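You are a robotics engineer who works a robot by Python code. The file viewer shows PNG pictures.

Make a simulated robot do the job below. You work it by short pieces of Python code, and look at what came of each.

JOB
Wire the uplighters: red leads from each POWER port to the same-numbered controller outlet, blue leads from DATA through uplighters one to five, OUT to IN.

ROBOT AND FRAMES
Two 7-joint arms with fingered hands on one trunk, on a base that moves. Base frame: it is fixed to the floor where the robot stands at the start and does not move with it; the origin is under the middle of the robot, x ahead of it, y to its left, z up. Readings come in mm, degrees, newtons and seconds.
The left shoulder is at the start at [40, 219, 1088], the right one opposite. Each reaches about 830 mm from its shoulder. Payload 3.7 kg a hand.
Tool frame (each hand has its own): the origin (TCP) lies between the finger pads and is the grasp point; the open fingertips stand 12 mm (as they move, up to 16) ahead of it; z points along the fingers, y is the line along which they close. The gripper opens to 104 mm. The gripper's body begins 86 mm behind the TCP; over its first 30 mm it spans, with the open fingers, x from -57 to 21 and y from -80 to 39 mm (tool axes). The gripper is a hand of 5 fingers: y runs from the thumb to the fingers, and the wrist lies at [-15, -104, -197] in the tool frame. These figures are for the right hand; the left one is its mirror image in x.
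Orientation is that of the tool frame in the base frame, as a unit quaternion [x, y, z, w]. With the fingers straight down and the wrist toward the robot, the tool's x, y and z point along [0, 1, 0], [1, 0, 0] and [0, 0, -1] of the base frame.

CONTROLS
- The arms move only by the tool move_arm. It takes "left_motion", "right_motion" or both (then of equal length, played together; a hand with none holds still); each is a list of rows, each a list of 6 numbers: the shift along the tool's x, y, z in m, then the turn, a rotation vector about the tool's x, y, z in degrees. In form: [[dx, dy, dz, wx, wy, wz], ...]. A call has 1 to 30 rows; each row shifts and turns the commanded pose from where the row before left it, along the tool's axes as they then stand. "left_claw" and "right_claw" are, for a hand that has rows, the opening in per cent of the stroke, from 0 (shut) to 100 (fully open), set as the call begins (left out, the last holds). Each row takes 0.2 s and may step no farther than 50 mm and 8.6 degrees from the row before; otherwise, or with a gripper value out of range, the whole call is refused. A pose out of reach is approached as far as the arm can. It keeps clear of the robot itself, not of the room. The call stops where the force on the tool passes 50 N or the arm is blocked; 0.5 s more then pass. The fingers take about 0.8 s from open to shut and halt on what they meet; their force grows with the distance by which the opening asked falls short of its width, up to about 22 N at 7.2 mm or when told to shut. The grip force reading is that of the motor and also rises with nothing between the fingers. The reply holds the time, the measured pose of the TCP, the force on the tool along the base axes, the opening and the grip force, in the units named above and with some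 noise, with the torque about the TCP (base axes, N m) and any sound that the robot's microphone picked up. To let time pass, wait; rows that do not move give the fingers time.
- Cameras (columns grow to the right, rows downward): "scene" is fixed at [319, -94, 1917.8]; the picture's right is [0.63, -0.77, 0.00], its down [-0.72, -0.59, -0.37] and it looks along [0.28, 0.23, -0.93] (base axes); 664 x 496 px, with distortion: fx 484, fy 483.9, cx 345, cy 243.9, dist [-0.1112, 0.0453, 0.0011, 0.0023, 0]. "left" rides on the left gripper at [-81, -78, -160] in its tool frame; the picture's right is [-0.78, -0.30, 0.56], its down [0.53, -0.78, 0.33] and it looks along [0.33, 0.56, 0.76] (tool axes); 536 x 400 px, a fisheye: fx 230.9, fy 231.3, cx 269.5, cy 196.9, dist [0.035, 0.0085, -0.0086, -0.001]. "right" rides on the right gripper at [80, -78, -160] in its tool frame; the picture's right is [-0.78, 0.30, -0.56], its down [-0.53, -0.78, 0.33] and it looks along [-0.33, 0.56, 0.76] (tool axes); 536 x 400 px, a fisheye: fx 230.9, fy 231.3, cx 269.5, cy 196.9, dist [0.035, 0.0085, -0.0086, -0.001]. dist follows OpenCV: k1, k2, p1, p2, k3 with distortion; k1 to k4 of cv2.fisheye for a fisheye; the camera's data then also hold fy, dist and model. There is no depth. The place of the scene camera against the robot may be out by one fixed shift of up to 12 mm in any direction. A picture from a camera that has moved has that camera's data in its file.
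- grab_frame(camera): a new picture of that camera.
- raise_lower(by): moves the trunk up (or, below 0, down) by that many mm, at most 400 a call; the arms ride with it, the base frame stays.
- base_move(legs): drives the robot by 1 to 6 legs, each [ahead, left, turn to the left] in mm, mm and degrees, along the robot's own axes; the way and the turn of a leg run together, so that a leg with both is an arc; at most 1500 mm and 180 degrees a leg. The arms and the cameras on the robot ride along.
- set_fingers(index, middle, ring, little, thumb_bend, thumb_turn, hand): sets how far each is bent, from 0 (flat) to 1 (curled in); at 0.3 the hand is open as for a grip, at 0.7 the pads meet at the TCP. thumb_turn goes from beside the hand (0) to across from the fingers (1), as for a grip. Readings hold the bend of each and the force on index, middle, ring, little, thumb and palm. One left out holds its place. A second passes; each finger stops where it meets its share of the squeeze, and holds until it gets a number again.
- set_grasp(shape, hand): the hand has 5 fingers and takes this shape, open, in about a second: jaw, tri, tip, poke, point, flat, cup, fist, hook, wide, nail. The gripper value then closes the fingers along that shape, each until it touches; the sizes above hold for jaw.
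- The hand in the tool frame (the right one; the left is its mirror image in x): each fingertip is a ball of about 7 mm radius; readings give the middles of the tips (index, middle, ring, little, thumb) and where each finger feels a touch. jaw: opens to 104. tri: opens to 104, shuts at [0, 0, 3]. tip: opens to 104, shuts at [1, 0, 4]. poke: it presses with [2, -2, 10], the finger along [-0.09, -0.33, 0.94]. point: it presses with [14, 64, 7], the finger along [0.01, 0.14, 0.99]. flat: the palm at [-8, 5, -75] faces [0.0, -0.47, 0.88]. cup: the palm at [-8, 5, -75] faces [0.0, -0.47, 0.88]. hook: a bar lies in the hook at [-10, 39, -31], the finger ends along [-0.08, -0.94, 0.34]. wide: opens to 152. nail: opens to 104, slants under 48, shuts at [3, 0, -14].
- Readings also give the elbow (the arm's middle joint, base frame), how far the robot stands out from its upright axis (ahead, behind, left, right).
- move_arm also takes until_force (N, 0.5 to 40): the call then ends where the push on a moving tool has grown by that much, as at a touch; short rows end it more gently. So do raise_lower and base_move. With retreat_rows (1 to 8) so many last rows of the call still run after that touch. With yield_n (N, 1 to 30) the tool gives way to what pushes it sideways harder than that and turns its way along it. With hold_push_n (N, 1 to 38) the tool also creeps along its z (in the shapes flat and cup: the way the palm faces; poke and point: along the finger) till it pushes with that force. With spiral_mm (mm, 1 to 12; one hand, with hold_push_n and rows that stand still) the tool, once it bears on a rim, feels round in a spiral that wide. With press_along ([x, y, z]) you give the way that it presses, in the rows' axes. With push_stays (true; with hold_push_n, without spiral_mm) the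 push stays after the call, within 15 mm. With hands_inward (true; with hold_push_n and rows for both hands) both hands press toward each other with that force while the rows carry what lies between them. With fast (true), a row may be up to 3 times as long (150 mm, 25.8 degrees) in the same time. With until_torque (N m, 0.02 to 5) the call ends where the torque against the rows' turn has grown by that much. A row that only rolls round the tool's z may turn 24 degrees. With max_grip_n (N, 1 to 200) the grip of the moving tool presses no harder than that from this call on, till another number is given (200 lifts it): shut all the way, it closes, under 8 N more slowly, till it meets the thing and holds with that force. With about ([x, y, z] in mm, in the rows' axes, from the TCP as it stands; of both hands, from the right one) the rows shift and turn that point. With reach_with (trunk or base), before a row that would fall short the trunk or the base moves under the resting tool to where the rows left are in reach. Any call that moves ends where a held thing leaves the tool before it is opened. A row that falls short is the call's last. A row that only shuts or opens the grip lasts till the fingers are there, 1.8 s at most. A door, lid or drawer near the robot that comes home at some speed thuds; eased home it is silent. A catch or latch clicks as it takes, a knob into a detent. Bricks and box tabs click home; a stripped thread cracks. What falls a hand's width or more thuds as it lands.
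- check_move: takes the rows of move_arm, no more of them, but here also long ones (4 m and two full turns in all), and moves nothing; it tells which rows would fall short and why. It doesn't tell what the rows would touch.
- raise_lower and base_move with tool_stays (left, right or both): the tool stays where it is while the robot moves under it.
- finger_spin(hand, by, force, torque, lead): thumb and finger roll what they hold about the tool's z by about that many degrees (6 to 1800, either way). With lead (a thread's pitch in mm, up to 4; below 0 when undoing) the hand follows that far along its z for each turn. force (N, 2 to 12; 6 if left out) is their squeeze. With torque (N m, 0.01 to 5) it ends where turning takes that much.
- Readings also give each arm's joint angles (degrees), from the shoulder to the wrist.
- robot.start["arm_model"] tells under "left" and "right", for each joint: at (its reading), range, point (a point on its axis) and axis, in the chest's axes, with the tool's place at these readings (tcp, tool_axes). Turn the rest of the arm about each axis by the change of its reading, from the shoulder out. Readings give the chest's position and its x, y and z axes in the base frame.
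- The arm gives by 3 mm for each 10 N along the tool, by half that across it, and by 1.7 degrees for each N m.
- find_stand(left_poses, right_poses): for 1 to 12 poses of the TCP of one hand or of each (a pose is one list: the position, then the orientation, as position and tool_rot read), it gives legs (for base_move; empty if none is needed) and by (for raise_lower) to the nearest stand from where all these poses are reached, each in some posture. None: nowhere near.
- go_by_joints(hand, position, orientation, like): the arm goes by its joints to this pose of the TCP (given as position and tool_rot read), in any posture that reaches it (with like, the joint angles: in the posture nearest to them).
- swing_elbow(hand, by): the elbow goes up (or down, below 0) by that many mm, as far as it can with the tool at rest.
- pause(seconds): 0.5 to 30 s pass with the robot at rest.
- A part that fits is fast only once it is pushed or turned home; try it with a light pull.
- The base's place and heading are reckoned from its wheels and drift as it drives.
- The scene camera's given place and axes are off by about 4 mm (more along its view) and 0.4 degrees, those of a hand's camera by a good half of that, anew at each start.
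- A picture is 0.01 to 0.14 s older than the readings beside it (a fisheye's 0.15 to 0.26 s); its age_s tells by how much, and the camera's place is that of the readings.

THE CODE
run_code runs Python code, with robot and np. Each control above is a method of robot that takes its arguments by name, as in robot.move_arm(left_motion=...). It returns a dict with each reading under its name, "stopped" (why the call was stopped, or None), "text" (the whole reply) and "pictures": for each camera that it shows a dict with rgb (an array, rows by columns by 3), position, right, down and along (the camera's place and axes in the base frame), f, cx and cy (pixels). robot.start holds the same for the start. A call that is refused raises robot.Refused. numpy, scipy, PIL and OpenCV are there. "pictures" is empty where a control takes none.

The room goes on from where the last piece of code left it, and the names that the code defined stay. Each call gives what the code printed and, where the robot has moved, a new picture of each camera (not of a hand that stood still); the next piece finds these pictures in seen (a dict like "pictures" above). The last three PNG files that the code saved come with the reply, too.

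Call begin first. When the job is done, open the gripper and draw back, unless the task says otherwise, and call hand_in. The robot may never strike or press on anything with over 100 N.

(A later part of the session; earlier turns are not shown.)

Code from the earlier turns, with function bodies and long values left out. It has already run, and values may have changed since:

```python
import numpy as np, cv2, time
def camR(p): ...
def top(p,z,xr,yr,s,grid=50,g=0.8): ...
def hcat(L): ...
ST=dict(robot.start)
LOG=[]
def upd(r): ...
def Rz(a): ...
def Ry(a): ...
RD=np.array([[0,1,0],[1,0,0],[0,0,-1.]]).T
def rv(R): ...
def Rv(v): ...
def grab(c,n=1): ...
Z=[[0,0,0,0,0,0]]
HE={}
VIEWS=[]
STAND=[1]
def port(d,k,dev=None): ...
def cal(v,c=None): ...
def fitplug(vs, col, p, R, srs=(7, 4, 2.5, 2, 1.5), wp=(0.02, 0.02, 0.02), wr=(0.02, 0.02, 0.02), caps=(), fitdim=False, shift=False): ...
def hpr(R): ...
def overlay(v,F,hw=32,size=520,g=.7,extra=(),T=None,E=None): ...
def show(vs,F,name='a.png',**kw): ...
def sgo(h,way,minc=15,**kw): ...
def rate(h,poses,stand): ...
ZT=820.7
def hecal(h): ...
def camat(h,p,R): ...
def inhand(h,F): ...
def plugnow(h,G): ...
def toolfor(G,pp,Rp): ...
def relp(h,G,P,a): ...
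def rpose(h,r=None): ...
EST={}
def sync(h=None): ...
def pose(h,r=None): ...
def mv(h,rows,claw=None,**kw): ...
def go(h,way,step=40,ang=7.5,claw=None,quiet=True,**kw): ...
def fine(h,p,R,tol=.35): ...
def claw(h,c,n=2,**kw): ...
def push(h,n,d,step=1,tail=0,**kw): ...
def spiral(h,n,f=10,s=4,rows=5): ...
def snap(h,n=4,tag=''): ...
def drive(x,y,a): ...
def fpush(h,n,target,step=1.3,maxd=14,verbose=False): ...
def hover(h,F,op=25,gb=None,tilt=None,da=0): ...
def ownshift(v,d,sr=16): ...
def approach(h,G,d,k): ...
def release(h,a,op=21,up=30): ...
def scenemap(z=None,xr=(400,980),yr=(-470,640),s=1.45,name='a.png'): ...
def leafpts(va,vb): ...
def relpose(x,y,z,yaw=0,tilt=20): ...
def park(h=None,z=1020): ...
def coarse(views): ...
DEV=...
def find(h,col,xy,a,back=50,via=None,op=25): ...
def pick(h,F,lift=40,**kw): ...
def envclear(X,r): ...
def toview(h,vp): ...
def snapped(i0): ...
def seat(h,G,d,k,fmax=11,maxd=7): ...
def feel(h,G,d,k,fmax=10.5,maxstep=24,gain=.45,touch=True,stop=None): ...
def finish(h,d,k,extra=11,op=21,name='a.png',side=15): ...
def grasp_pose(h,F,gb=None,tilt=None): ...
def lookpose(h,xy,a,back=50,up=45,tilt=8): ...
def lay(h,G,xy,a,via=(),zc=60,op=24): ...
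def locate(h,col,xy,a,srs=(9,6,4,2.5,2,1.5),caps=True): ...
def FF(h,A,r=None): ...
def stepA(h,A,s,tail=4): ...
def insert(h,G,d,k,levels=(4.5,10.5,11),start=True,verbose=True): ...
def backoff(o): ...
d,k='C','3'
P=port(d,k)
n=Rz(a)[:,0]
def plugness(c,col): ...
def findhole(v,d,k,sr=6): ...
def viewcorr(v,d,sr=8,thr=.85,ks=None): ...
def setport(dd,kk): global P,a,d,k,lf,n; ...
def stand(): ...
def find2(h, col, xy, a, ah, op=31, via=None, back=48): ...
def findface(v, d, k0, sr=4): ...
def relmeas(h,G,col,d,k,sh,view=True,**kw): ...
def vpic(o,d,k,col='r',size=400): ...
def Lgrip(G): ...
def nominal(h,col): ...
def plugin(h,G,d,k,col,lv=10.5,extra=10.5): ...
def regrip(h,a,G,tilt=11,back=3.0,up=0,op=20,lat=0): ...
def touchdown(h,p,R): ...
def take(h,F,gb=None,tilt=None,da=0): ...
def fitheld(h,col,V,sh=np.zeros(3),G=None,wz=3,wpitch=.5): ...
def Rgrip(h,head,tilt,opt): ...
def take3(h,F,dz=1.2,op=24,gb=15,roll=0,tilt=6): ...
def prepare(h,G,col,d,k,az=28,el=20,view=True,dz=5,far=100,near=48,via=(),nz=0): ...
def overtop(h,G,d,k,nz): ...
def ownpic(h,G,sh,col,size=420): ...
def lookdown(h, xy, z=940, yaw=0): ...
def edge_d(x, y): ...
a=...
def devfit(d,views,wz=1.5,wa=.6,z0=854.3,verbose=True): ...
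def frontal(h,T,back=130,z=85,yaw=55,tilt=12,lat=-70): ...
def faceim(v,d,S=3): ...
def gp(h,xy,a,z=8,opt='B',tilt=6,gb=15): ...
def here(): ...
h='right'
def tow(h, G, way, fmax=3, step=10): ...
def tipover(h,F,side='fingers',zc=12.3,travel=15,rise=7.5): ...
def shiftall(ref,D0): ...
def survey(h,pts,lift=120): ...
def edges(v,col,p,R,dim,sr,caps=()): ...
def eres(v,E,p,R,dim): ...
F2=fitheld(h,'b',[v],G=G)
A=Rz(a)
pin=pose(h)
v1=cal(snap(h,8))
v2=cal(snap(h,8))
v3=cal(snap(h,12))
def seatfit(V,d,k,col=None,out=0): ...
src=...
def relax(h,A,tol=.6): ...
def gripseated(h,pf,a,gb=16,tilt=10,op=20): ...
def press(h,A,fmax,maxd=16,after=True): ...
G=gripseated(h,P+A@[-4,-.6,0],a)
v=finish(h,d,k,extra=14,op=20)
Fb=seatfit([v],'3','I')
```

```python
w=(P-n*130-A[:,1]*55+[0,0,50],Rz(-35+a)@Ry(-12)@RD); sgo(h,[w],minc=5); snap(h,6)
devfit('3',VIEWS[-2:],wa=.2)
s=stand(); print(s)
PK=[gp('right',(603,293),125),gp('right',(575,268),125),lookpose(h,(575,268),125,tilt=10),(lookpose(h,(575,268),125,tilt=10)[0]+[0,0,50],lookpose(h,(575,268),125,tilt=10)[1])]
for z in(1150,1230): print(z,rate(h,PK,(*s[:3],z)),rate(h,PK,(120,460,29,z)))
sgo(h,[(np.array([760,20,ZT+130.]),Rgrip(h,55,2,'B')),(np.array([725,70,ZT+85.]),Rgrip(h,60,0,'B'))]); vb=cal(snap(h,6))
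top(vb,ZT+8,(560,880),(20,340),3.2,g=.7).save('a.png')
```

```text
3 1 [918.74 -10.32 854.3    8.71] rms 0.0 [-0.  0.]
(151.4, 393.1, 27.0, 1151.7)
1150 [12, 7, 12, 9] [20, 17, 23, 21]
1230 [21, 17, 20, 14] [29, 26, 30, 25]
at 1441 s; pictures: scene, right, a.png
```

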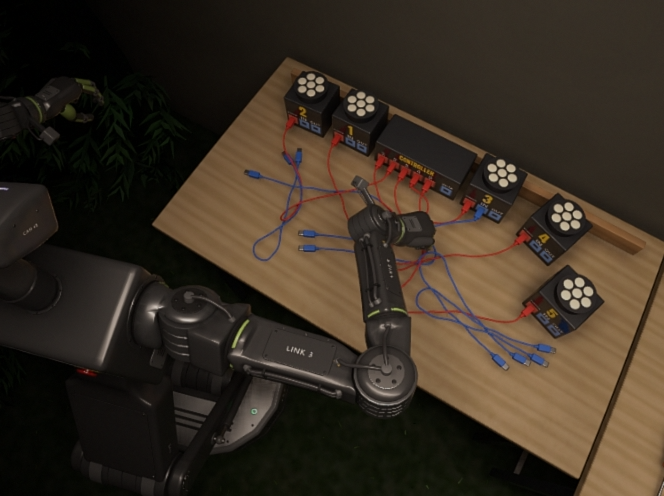

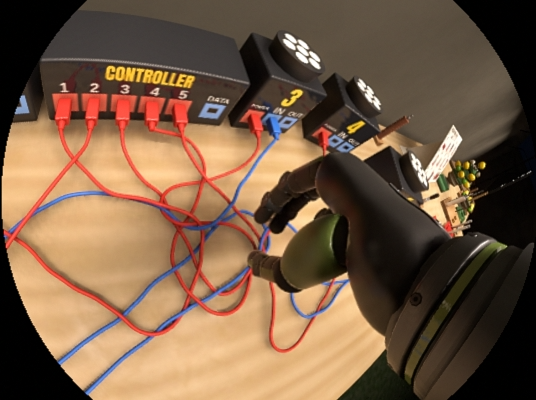

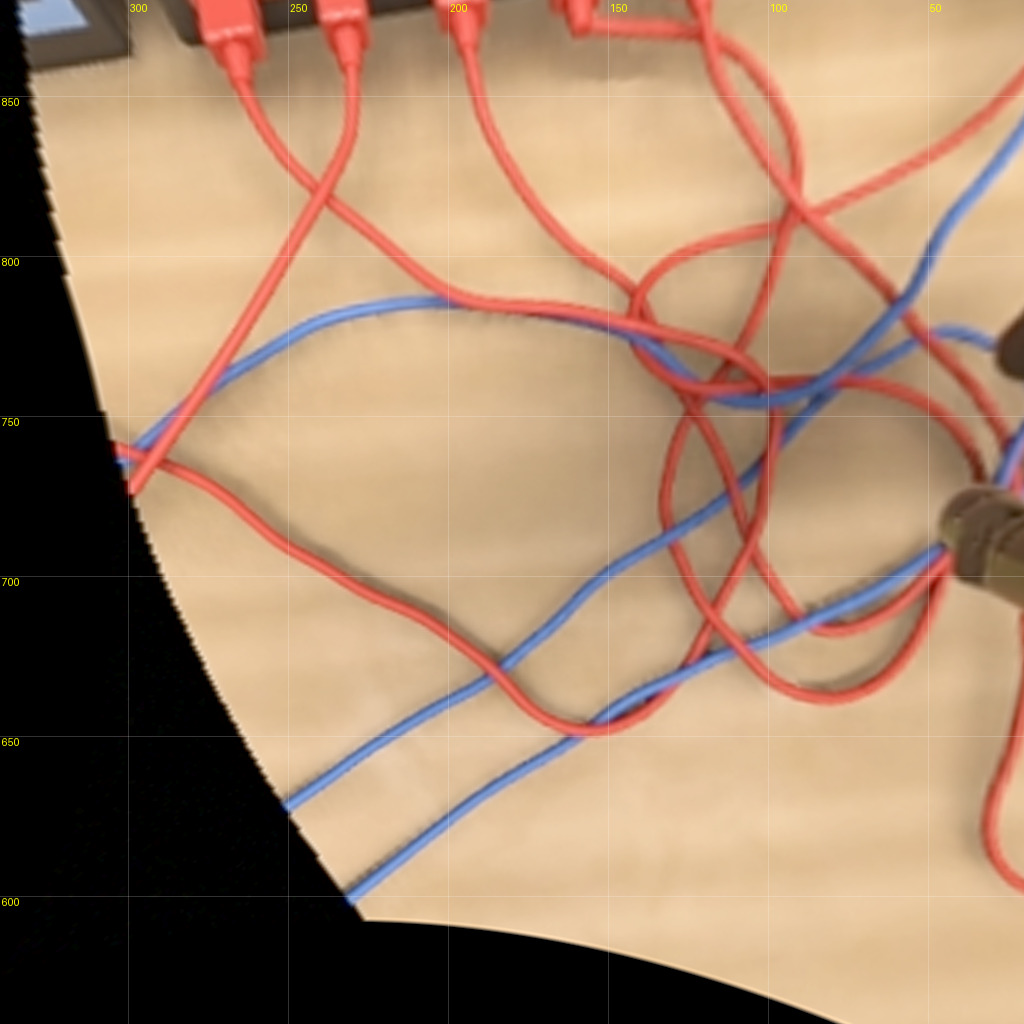

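```python
r=upd(robot.raise_lower(by=70)); sync(); print(stand(),pose(h)[0])
F=find(h,'b',(575,268),125,via=[(np.array([660,170,ZT+140.]),Rgrip(h,95,8,'B'))],op=25); print(F['ok'],F['p'],hpr(F['R']),stand())
```

```text
(151.4, 393.1, 27.1, 1221.8) [725.1  71.3 975.6]
plug [573.44 261.97 826.86] 127.8 [(54, 69)] 0.21
plug [573.37 264.25 826.85] 128.0 [(43, 69)] 0.05
True [573.37 264.25 826.85] [127.9  -0.    0. ] (151.4, 393.1, 27.1, 1222.0)
at 1448 s; pictures: scene, right, left, a.png
```

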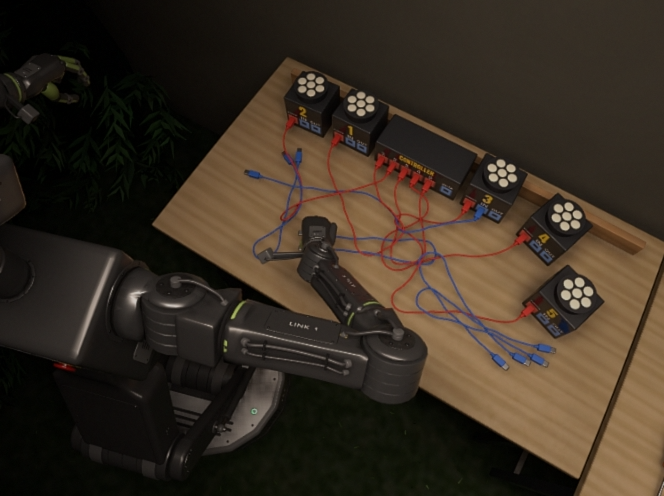

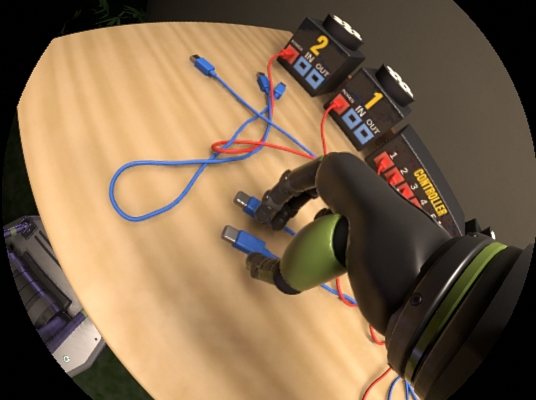

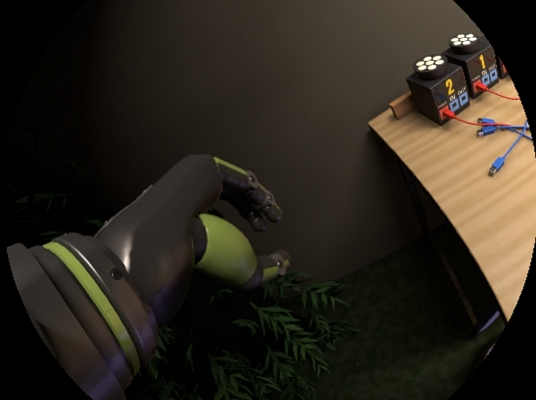

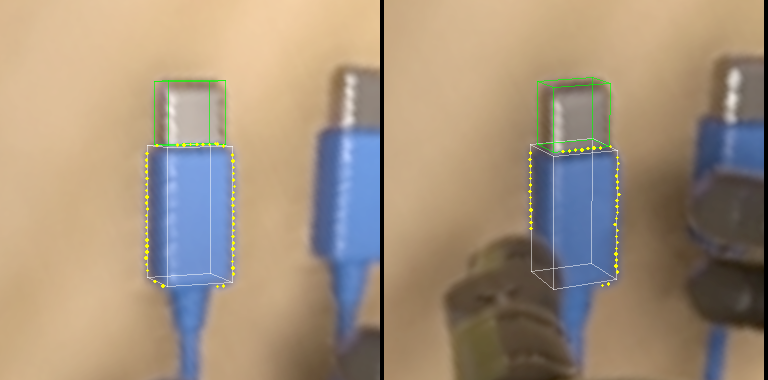

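```python
claw(h,22,2); F['p']=F['p']+[0,-.5,0]
G=pick(h,F,lift=45,gb=15.5)
v=cal(snap(h,6)); F2=fitheld(h,'b',[v],G=G); G=inhand(h,F2); print(Lgrip(G),hpr(F2['R'])); overlay(v,F2,E=F2['Es'][0],size=420).save('b.png')
setport('C','D')
ok=tow(h,G,[(640,230,85,85),(705,170,100,45),(745,110,90,20)],fmax=2.5)
```

```text
touch z 837.6 aim 832.7 [0.1, 1.1, 0.0, 0.1, 0.0, 0.0]
grip w 10.1 [9.9, 9.0, 0.0, 0.0, 18.8, 0.0] [[9.3, 5.9, 4.9], [-9.0, 5.8, 3.0], None, None, [-0.7, -8.7, 4.6]]
right p [584.3, 250.5, 853.0] F [-0.2, -0.2, 0.1] w 0.0 ff [0.0, 0.1, 0.0, 0.1, 0.0, 0.0] q [51, 93, -95, 130, 18, -26, 70]
STOPPED: stopped in row 4 (right hand): the held thing left the tool; the commanded pose is now the measured one
  err 29.5 mm 0.2 deg
Traceback (most recent call last):
  File "code165", line 2, in <module>
    G=pick(h,F,lift=45,gb=15.5)
Exception: move failed
at 1455 s; pictures: scene, right
```

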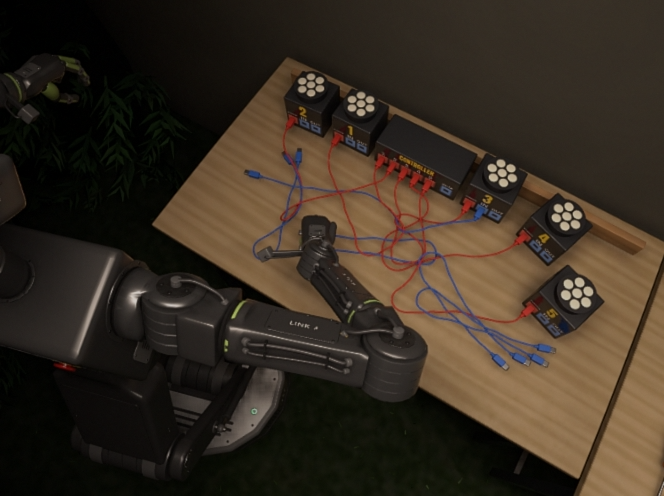

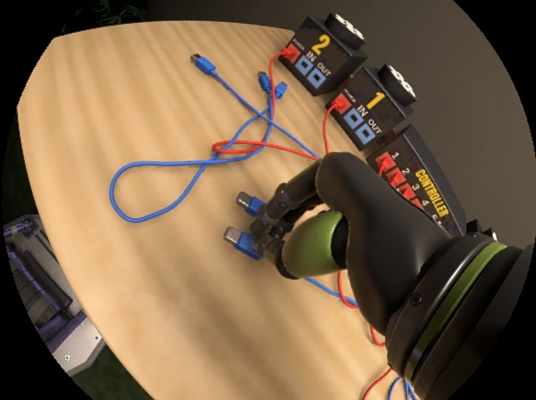

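```python
src='''
def take(h,F,gb=None,tilt=None,da=0,hi=2.2):
    a=hpr(F['R'])[0]; c=F['p']-Rz(a)[:,0]*14; F1=dict(F,p=c+Rz(a+da)[:,0]*14,R=Rz(a+da)); p,R=grasp_pose(h,F1,gb,tilt)
    go(h,[(p+[0,0,9],R)],step=8); fine(h,p+[0,0,9],R); r=touchdown(h,p,R)
    z=np.mean([rpose(h,mv(h,Z))[0][2] for i in range(2)]+[r[h+'_position'][2]])
    if z>p[2]+hi: raise Exception('stopped high %.1f'%(z-p[2]))
    r=claw(h,0,5); print('grip w',r[h+'_gripper_width'],r[h+'_finger forces'],r[h+'_touch'])
    return None,nominal(h,F['col'])
'''
open('lib21.py','a').write(src); exec(src)
p,R=pose(h); go(h,[(p+[0,0,6],R)],step=5); claw(h,22,4)
F=locate(h,'b',(573.4,264),128); overlay(F['v'],F,E=F['Es'][0],hw=50).save('a.png')
```

```text
plug [576.17 262.16 826.85] 125.8 [(39, 67)] 0.12
at 1457 s; pictures: scene, right, a.png
```

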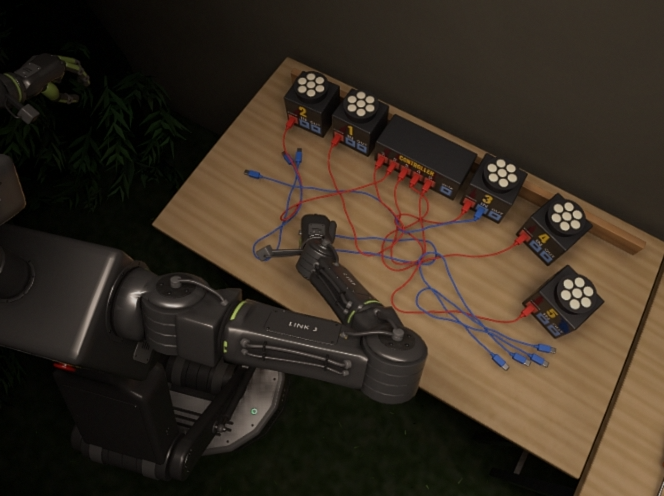

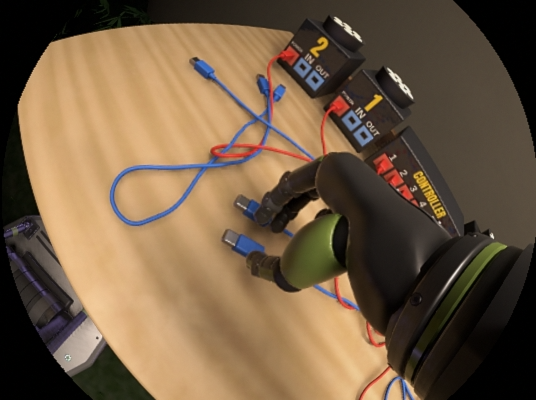

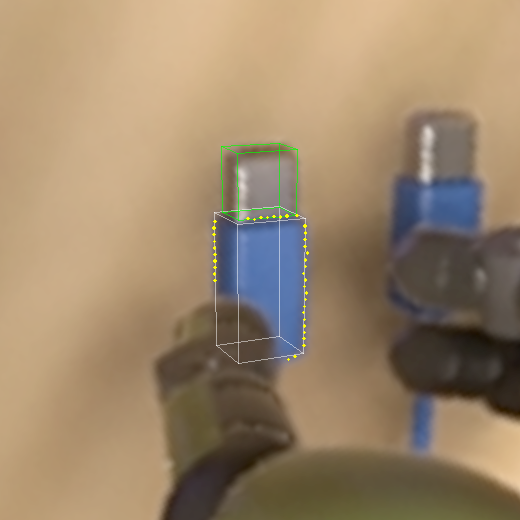

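```python
p,R=grasp_pose(h,F); u=Rz(hpr(F['R'])[0])[:,1]; up=np.array([0,0,1.])
go(h,[(p+u*2+up*12,R)],step=8); r=go(h,[(p+u*2+up*4.5,R)],step=1,until_force=1.3); print(pose(h)[0]-p,r[h+'_finger forces'])
r=claw(h,11,4); print(r[h+'_finger forces'])
p1=pose(h)[0]; go(h,[(p1+u*16+up*.5,R)],step=2); claw(h,24,3); go(h,[(p+u*18+up*24,R)],step=8)
F=locate(h,'b',F['p']+u*17,128); overlay(F['v'],F,E=F['Es'][0],hw=50).save('a.png')
```

```text
[-1.61 -1.23  5.05] [0.0, 0.1, 0.0, 0.0, 0.1, 0.0]
[1.3, 2.0, 0.0, 0.0, 4.1, 0.1]
plug [560.5  253.03 826.85] 134.1 [(41, 69)] 0.15
at 1467 s; pictures: scene, right, a.png
```

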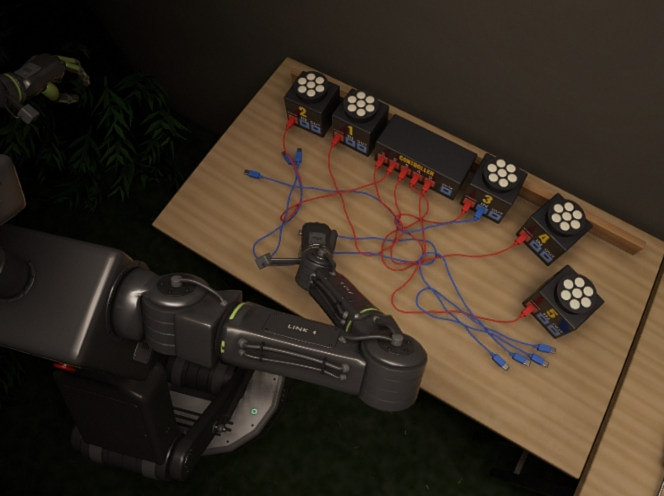

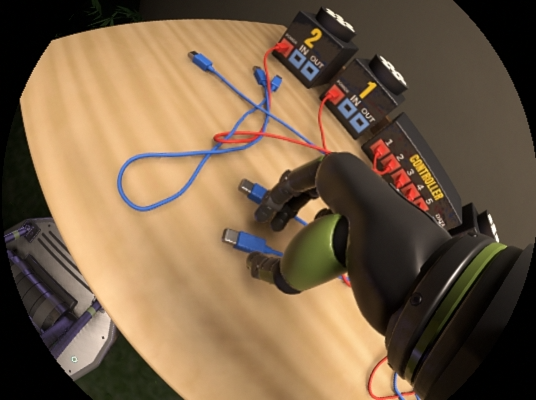

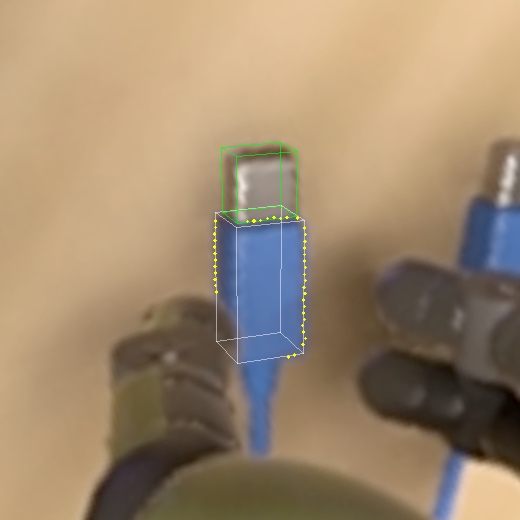

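```python
G=pick(h,F,lift=45,gb=15.5)
v=cal(snap(h,6)); F2=fitheld(h,'b',[v],G=G); G=inhand(h,F2); print(Lgrip(G),hpr(F2['R'])); overlay(v,F2,E=F2['Es'][0],size=420).save('b.png')
setport('C','D')
ok=tow(h,G,[(640,220,85,85),(705,165,100,45),(745,110,90,20)],fmax=2.5)
```

```text
touch z 833.5 aim 832.7 [0.0, 0.3, 0.0, 0.0, 0.0, 0.1]
grip w 9.4 [10.7, 10.2, 0.1, 0.0, 21.2, 0.0] [[9.1, 5.4, 3.9], [-10.1, 5.7, 2.8], None, None, [0.0, -8.1, 3.4]]
lifted [11.8, 10.5, 0.0, 0.1, 22.3, 0.0] [-0.1, 0.2, -0.3]
  scores [(24, 3.3), (24, 2.9), (23, 3.0), (23, 3.1)]
13.2 [137.34  -0.14  -0.07]
at [640. 220. 905.] F [0.41 0.08 0.21] [11.8, 9.7, 0.1, 0.1, 21.5, 0.0] None
at [705. 165. 921.] F [ 0.    0.23 -0.15] [10.8, 9.7, 0.0, 0.0, 20.6, 0.0] None
at [745. 110. 910.] F [ 0.18  0.09 -0.14] [10.1, 10.1, 0.0, 0.0, 20.2, 0.0] None
at 1489 s; pictures: scene, right, b.png
```

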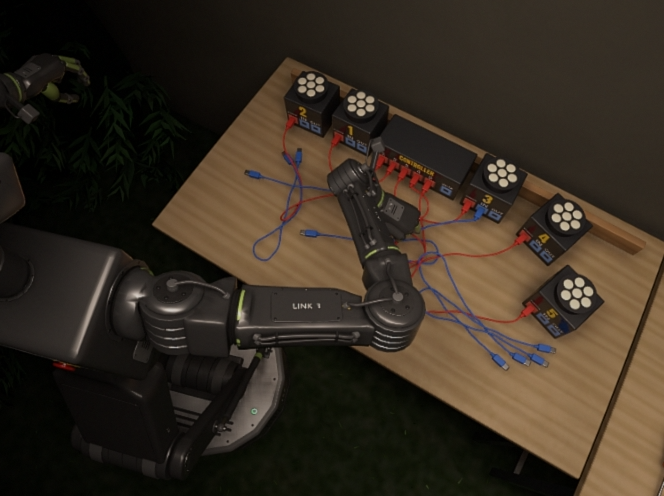

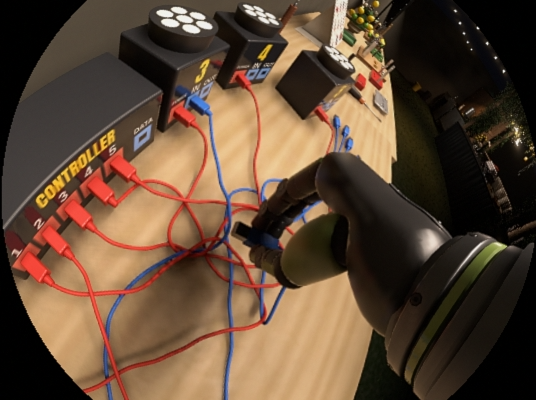

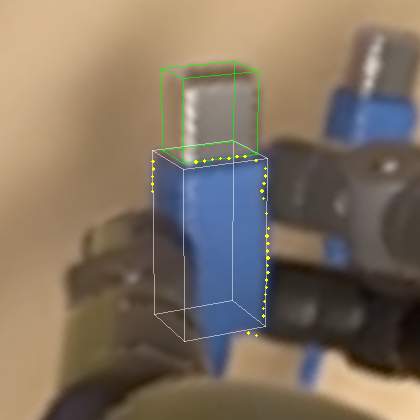

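```python
src='''
def refitG(h,G,col='b',sh=np.zeros(3),minscore=17,name=None):
    v=cal(snap(h,10)); v['position']=v['position']+sh; G0=(G[0]-pose(h)[1].T@sh*0,G[1]); F=fitheld(h,col,[v],sh,G=G)
    r=eres(v,F['Es'][0],F['p'],F['R'],F['dim']); s=np.exp(-r**2/2/.35**2).sum(); F1=dict(F,p=F['p']-sh); G1=inhand(h,F1)
    print('refit score %.0f'%s,'d',G[1].T@(G1[0]-G[0]),hpr(G[1].T@G1[1]),'L',Lgrip(G1),'used' if s>=minscore else 'kept old')
    if s>=minscore: G=G1
    pp,Rp=plugnow(h,G); I=overlay(v,dict(p=pp+sh,R=Rp,col=col),size=420,hw=30,g=.5)
    if name: I.save(name)
    return G,I
def prep2(h,G,d,k,nz=0,far=100):
    a=DEV[d][3]; P=port(d,k); n=Rz(a)[:,0]; A=Rz(a)
    ok=tow(h,G,[(*(P-n*far)[:2],P[2]-ZT+max(nz,10),a)],fmax=2.5); assert ok
    ff=ST[h+'_finger forces']; assert min(ff[0],ff[1])>3,'grip is slipping'
    v=cal(snap(h,8)); sh=ownshift(v,d); v['position']=v['position']+sh; fi=faceim(v,d,3)
    G,I1=refitG(h,G,sh=sh)
    w=toolfor(G,P-n*45-sh+[0,0,nz],A); go(h,[w],step=12); fine(h,*w); print('F',FF(h,A))
    G,I2=refitG(h,G,sh=sh,minscore=99); hcat([I1,I2,fi]).save('a.png')
    return (G[0]+pose(h)[1].T@sh,G[1]),sh
'''
open('lib21.py','a').write(src); exec(src)
G0=G
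G,sh=prep2(h,G,'C','D',nz=16)
```

```text
at [804.  71. 870.] F [-0.4   0.07  0.01] [10.1, 10.0, 0.1, 0.1, 20.3, 0.0] None
  cam shift [-0.42 -0.22 -0.04] [('D', 0.88)] res 0.01
  scores [(13, -5.3), (12, -4.9), (11, -3.9), (6, -2.6)]
refit score 14 d [ 3.65 -0.44  0.03] [-5.33  0.14  0.02] L 16.7 kept old
F [-0.34  0.25 -0.25]
  scores [(12, -4.8), (11, -4.0), (11, -4.9), (10, -3.4)]
refit score 13 d [ 2.96 -2.01  0.04] [-4.84  0.18  0.03] L 16.1 kept old
at 1500 s; pictures: scene, right, a.png
```

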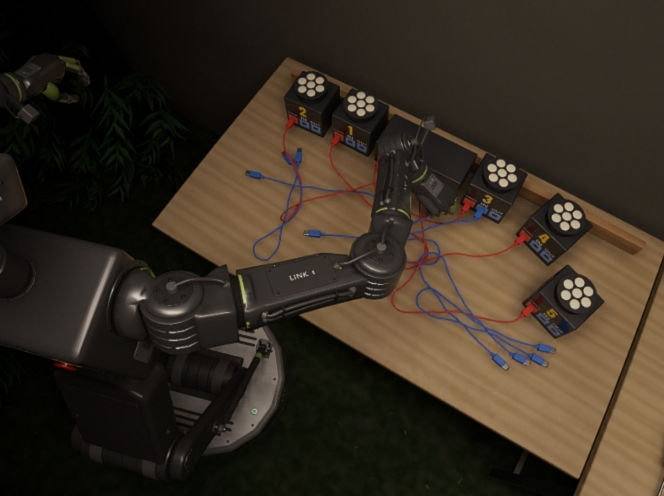

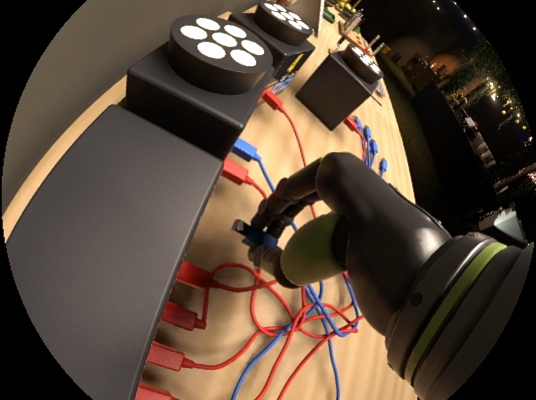

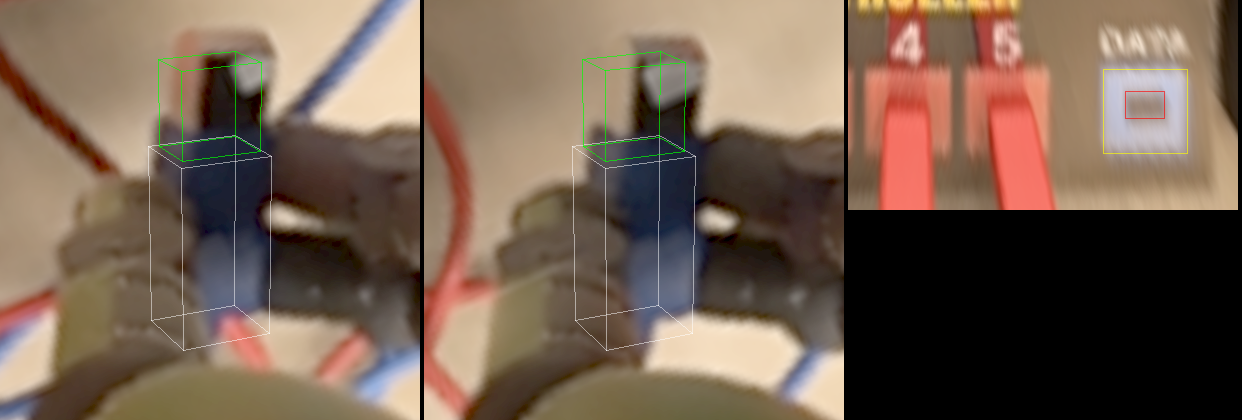

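```python
src='''
def handview(h,v):
    w=camat(h,*pose(h)); w['rgb']=v['rgb']; c=cal(v); w['f']=c['f']; w['fy']=c['fy']; return w
'''
open('lib21.py','a').write(src); exec(src)
L=[]
for v in VIEWS[-4:]:
    c=cal(v); p,R=v['tcp']; t,Rc=hecal(h); print('cam in tool',R.T@(c['position']-p)-t, rv(Rc.T@R.T@camR(c)))
    w=handview(h,v); Fx=fitheld(h,'b',[w],G=nominal(h,'b')); Gx=inhand(h,Fx); print(Gx[0],Lgrip(Gx),hpr(nominal(h,'b')[1].T@Gx[1]),Fx['n']); L.append(overlay(w,Fx,E=Fx['Es'][0],size=330,hw=28,g=.5))
hcat(L).save('a.png'); print(G0[0],nominal(h,'b')[0])
```

```text
cam in tool [-1.49 -0.92 -0.33] [ 0.14 -0.02 -0.2 ]
  scores [(24, 3.7), (24, 3.7), (24, 3.9), (24, 3.5)]
[14.13 -1.48  7.9 ] 14.6 [ 3.69 -0.27 -0.15] [(33, 75)]
cam in tool [ 1.68 -0.65  0.19] [ 0.01  0.08 -0.  ]
  scores [(13, -2.8), (13, -1.7), (13, -1.1), (13, -2.5)]
[14.95 -0.83  7.89] 15.3 [-2.77  0.22  0.04] [(16, 75)]
cam in tool [ 1.68 -0.65  0.19] [ 0.01  0.08 -0.  ]
  scores [(13, -3.3), (13, -1.4), (13, -2.2), (13, -1.9)]
[14.99 -0.64  7.91] 15.3 [-3.28  0.2   0.03] [(16, 75)]
cam in tool [0.11 1.6  1.14] [-0.03 -0.06  0.1 ]
  scores [(14, -1.6), (14, -1.5), (14, -2.0), (14, -2.6)]
[14.75 -0.75  7.9 ] 15.1 [-1.64  0.12  0.01] [(20, 75)]
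[12.69 -1.82  7.72] [15.71  0.    8.05]
at 1500 s; pictures: a.png
```

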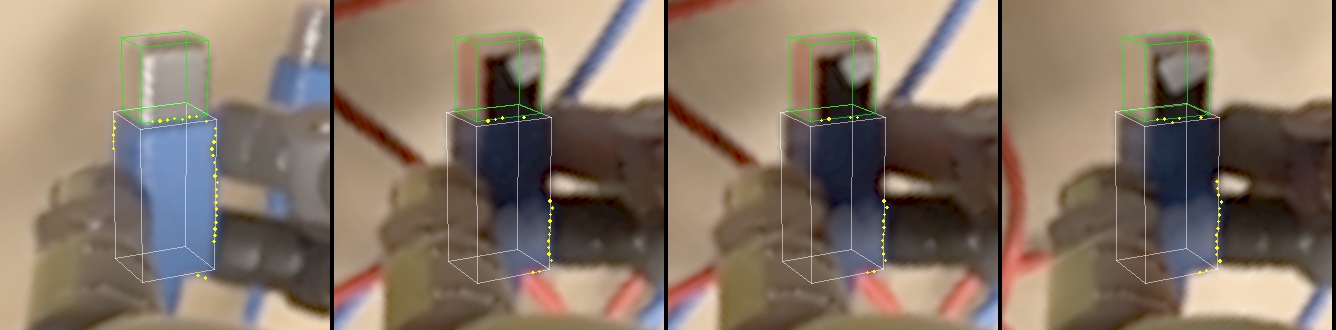

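```python
t0,Rc0=HE[h]
def campose(h,pic):
    t0,Rc0=HE[h]; R=camR(pic)@Rc0.T; return np.array(pic['position'])-R@t0,R
print(list(robot.grab_frame(camera=h).keys()))
for i in range(6):
    r=mv(h,Z*2); out=[]
    for j in range(2):
        g=robot.grab_frame(camera=h); pc,Rc=campose(h,g['pictures'][h]); out.append(pc)
    pm=campose(h,r['pictures'][h])[0] if h in r.get('pictures',{}) else None
    print(np.array(r[h+'_position']),'movepic',pm,'grabs',*out,g.get(h+'_position'),rv(Rc@pose(h)[1].T))
print(pose(h)[0],t0)
```

```text
['stopped', 'text', 'taken', 'pictures']
[845.7  77.4 877.3] movepic None grabs [846.24  75.97 876.08] [846.24  75.97 876.08] None [ 0.04 -0.1  -0.07]
[845.7  77.4 877.3] movepic None grabs [846.24  75.97 876.08] [846.24  75.97 876.08] None [ 0.04 -0.1  -0.07]
[845.7  77.5 877.3] movepic None grabs [846.26  75.97 876.07] [846.26  75.97 876.07] None [ 0.04 -0.1  -0.07]
[845.7  77.5 877.3] movepic None grabs [846.26  76.06 876.08] [846.26  76.06 876.08] None [ 0.04 -0.1  -0.06]
[845.7  77.5 877.3] movepic None grabs [846.26  75.97 876.07] [846.26  75.97 876.07] None [ 0.04 -0.1  -0.07]
[845.7  77.5 877.3] movepic None grabs [846.24  75.97 876.08] [846.24  75.97 876.08] None [ 0.04 -0.1  -0.07]
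[845.86  76.98 876.88] [  80.57  -77.53 -160.3 ]
at 1503 s; pictures: scene
```

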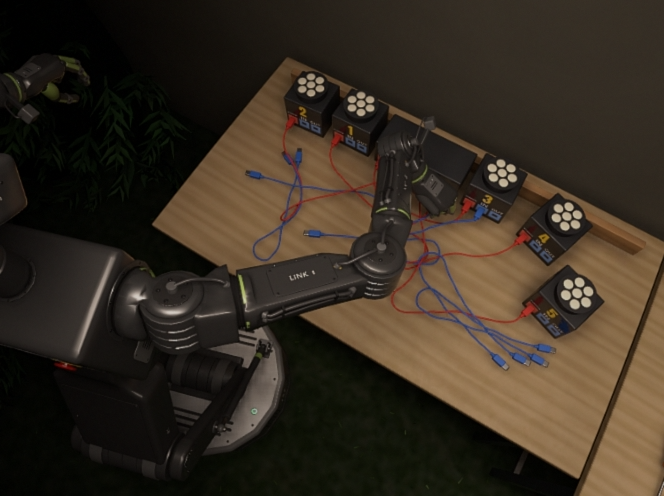

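```python
A=Rz(a); p0,R0=pose(h); T=[]; cmd=np.zeros(3)
for s in [[-1,0,0]]*5+[[0,0,1]]*3+[[1,0,0]]*5+[[0,0,-1]]*3:
    cmd=cmd+s; r=upd(robot.move_arm(right_motion=[list(R0.T@A@np.array(s)/1000)+[0,0,0]]+Z*3))
    pc,Rc=campose(h,robot.grab_frame(camera=h)['pictures'][h]); T.append(np.r_[A.T@(np.array(r[h+'_position'])-p0)-cmd,A.T@(pc-p0)-cmd])
T=np.array(T); print(T.round(2)); print(T.mean(0),T.std(0))
```

```text
[[ 0.91  0.44  0.42  1.24 -1.05 -0.8 ]
 [ 0.15 -1.82  0.62  1.38  0.27 -0.79]
 [ 0.51 -0.   -0.08  0.12 -0.79 -0.63]
 [ 0.22 -1.22 -0.68  0.42 -1.74 -1.49]
 [ 0.99 -0.07  0.52  0.65 -2.09 -1.27]
 [-0.37  0.33 -0.18  1.44 -1.47 -1.66]
 [ 1.44 -0.45  0.12  1.34 -0.06 -0.29]
 [ 0.52 -0.51 -0.18  0.99 -1.05 -1.05]
 [-0.01 -1.39 -1.08  1.09 -1.84 -0.21]
 [ 0.8  -0.15 -0.18  1.02 -1.26 -1.35]
 [ 1.58 -1.02 -0.48  1.82 -0.   -1.33]
 [ 0.46 -0.5   0.12  0.66 -0.76 -0.37]
 [ 1.09 -0.44 -0.38  1.5  -1.18 -1.05]
 [-0.01 -0.99 -0.48  0.4  -1.58 -0.66]
 [-0.37 -0.73  0.02  0.06 -1.22 -0.07]
 [ 0.01 -0.89  0.72  0.66  0.59 -1.25]]
[ 0.49 -0.59 -0.07  0.93 -0.95 -0.89] [0.58 0.6  0.48 0.5  0.76 0.47]
at 1523 s; pictures: scene
```

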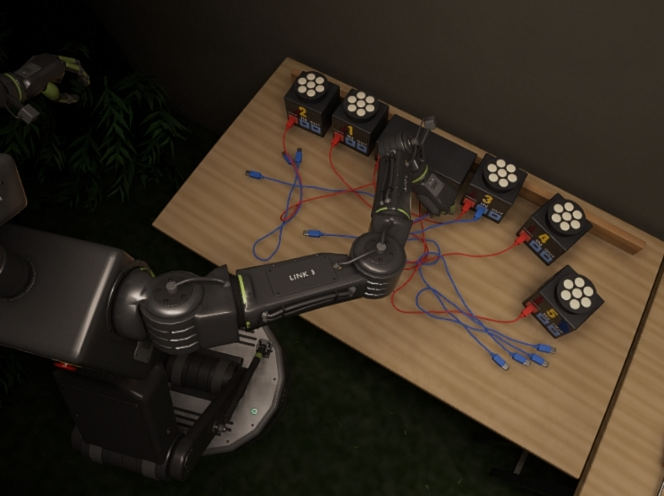

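```python
for hh in ['left','right']:
    Vs=[v for v in VIEWS[-260:] if v['hand']==hh][-90:]
    ts=np.array([v['tcp'][1].T@((v['raw'][0] if 'raw' in v else np.array(v['position']))-v['tcp'][0]) for v in Vs]); rs=np.array([rv(HE[hh][1].T@v['tcp'][1].T@(v['raw'][1] if 'raw' in v else camR(v))) for v in Vs])
    print(hh,len(Vs),np.median(ts,0),ts.mean(0),ts.std(0),HE[hh][0],rs.mean(0),rs.std(0))
    HE[hh]=(ts.mean(0),HE[hh][1]@Rv(rs.mean(0)))
src='''
def snap(h,n=4,tag=''):
    p=grab(h,n); pe,Re=pose(h); t,Rc=HE[h]; Rm=camR(p); pm=np.array(p['position'])
    assert np.linalg.norm(pm-pe-Re@t)<6,'pose estimate stale'
    p['position']=pe+Re@t; p['right'],p['down'],p['along']=(Re@Rc).T
    p['hand']=h; p['tcp']=pose(h); p['stand']=STAND[0]; p['tag']=tag; p['q']=ST[h+'_joint angles']; VIEWS.append(p); return p
'''
open('lib21.py','a').write(src); exec(src)
EST[h][0]=p0+A@[0.5,-.6,-.1]; EST[h][2]=.1
G=nominal(h,'b')
w=toolfor(G,P-n*100+[0,0,12],A); go(h,[w],step=12); fine(h,*w)
G,I=refitG(h,G,minscore=10)
G,sh=prep2(h,G,'C','D',nz=16)
```

```text
left 75 [ -80.61  -77.61 -160.44] [ -80.62  -77.5  -160.29] [0.97 0.94 0.84] [ -81.53  -76.11 -159.58] [0.01 0.05 0.05] [0.08 0.08 0.09]
right 90 [  80.49  -77.45 -160.19] [  80.5   -77.34 -160.15] [1.03 0.89 0.83] [  80.57  -77.53 -160.3 ] [-0.07  0.01 -0.05] [0.1  0.12 0.12]
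  scores [(8, -1.7), (7, 2.4), (6, -4.6), (3, -2.0)]
refit score 9 d [-3.59  0.78  0.05] [-1.65  0.22  0.04] L 12.5 kept old
at [805.  71. 870.] F [0.11 0.51 0.01] [9.3, 10.1, 0.1, 0.1, 19.6, 0.0] None
  cam shift [ 0.3  -0.16  0.17] [('D', 0.9)] res 0.01
  scores [(9, -1.4), (9, -2.2), (8, -1.8), (5, -7.0)]
refit score 9 d [-3.41  0.14  0.02] [-1.45  0.09  0.02] L 12.7 kept old
F [-0.27  0.3  -0.14]
  scores [(10, -4.0), (10, -4.5), (10, -4.7), (10, -5.3)]
refit score 11 d [-2.73 -0.88  0.01] [-3.96  0.04 -0.02] L 13.4 kept old
at 1534 s; pictures: scene, right, a.png
```

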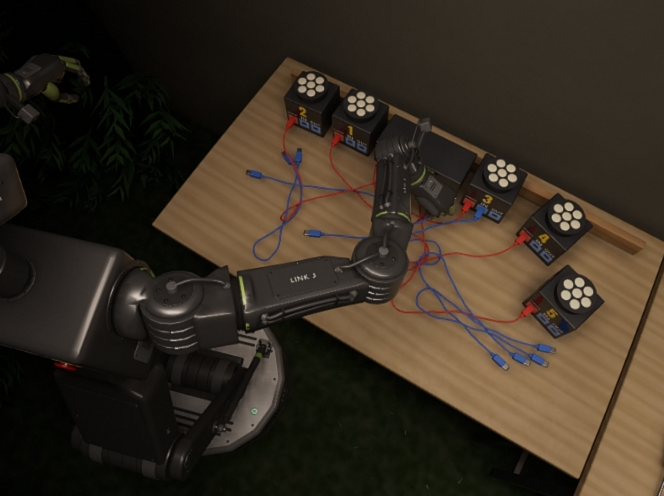

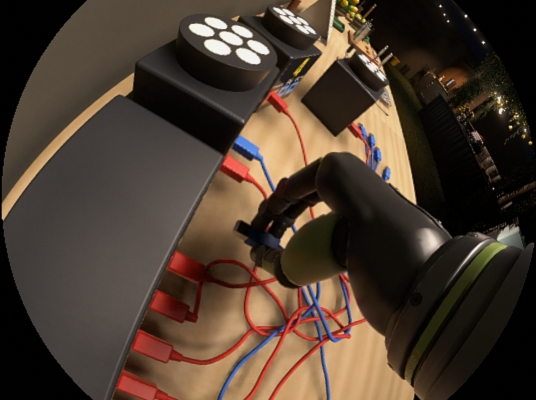

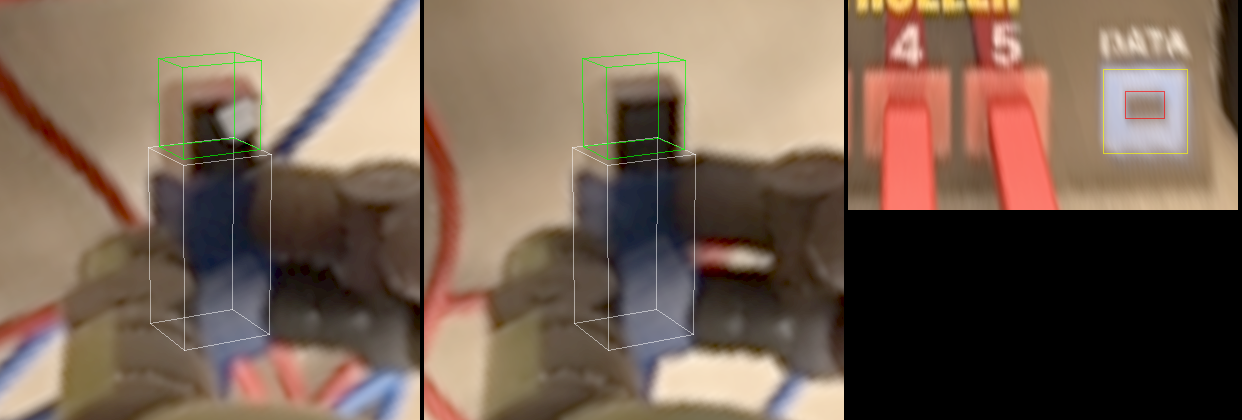

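```python
G=(G[0]+G[1]@[-2.7,-.4,0],G[1]@Rz(-1))
overtop(h,G,d,k,16)
ok=insert(h,G,d,k,levels=(4.5,8))
print(relp(h,G,P,a))
```

```text
-13.3:(-0.1 0.0 -0.2) -12.0:(-1.1 -0.1 0.9) -10.7:(-2.4 -1.6 1.0) -9.9:(-3.3 -1.6 1.1) -9.1:(-3.3 -1.5 0.7) -8.3:(-3.9 -1.2 1.0) -7.5:(-3.6 -1.1 1.0) -6.7:(-3.2 -1.5 1.1) -5.9:(-4.4 -1.3 1.3) -5.1:(-5.9 -1.6 1.6) RELAX -7.9:(-1.8 -1.4 0.8) -8.6:(0.1 -1.1 1.0) -8.6,-0.6,0.7:(0.6 -0.6 -0.6) -8.6,-1.0,0.3:(-0.3 0.7 -0.8) -8.6,-0.5,-0.3:(0.5 0.2 0.0) 
 -7.3:(-2.1 -0.3 0.1) -6.0:(-5.3 -0.0 0.9) -4.7:(-6.4 0.2 1.0) -3.9:(-6.8 0.4 1.3) -3.1:(-8.1 0.7 1.2)
snap [] [8.6, 11.5, 0.0, 0.1, 21.1, 0.0] T [-0.01 -0.01  0.01]
[-4.02 -0.38  0.11]
at 1562 s; pictures: scene, right
```

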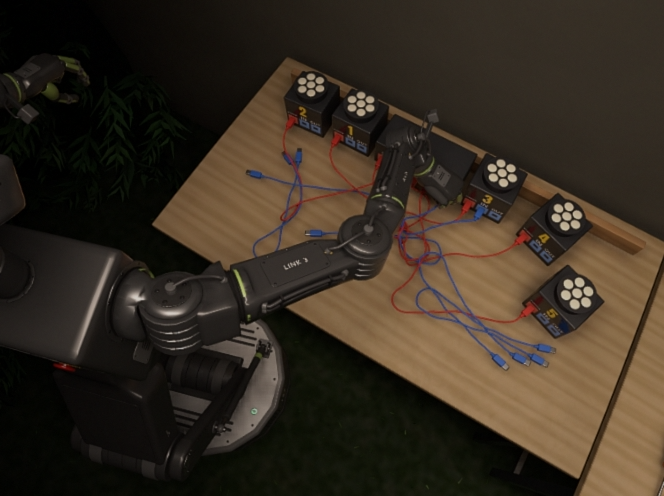

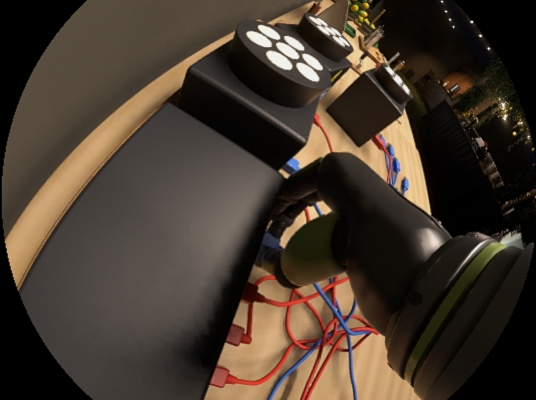

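```python
fpush(h,n,-.8); print(relp(h,G,P,a))
G=regrip(h,a,G,back=3.0,up=-.5)
ok=press(h,A,16)
```

```text
[-8.42 -0.24 -0.17]
open [0.0, 0.0, 0.1, 0.1, 0.0, 0.1]
regrip [11.6, 9.2, 0.1, 0.0, 20.4, 0.1] [[8.8, 5.8, 3.7], [-7.2, 4.0, 2.4], None, None, [0.0, -9.3, 3.2]] [ 0.03 -0.02  0.31]
   !! heard: snap
2.0:(-3.6 -0.9 0.7) 4.0:(-7.2 -0.2 1.0) 6.0:(-8.6 -0.6 1.0) 8.0:(-10.7 -0.3 1.2) 9.9:(-8.5 -0.8 1.2)
snap [(1577.7, 'snap')] [12.1, 9.1, 0.0, 0.0, 20.5, 0.1] T [0.   0.02 0.02]
at 1578 s; pictures: scene, right
```

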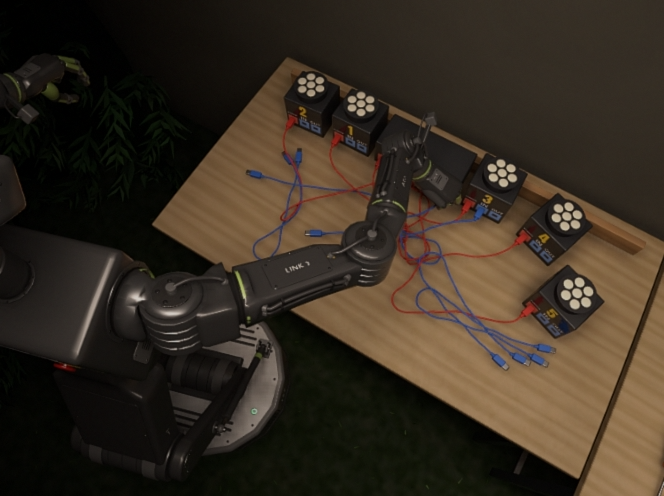

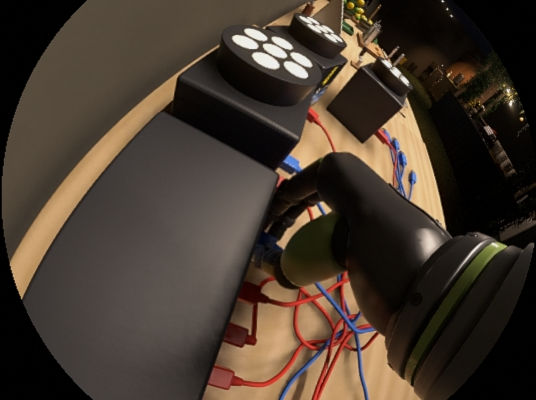

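```python
v=finish(h,d,k,extra=12,op=22)
p,R=pose(h); sgo(h,[(p+[0,0,40]-n*30,R),(np.array([700,130,ZT+110.]),Rgrip(h,70,4,'B'))]); vb=cal(snap(h,6))
top(vb,ZT+8,(560,900),(40,400),2.9,g=.7).save('b.png')
```

```text
[(-8.5), (1.1, (-9.4)), (2.2, (-11.8))]
open [0.1, 0.1, 0.0, 0.0, 0.1, 0.0] [ 0.22 -0.29  0.2 ]
at 1594 s; pictures: scene, right, a.png, b.png
```

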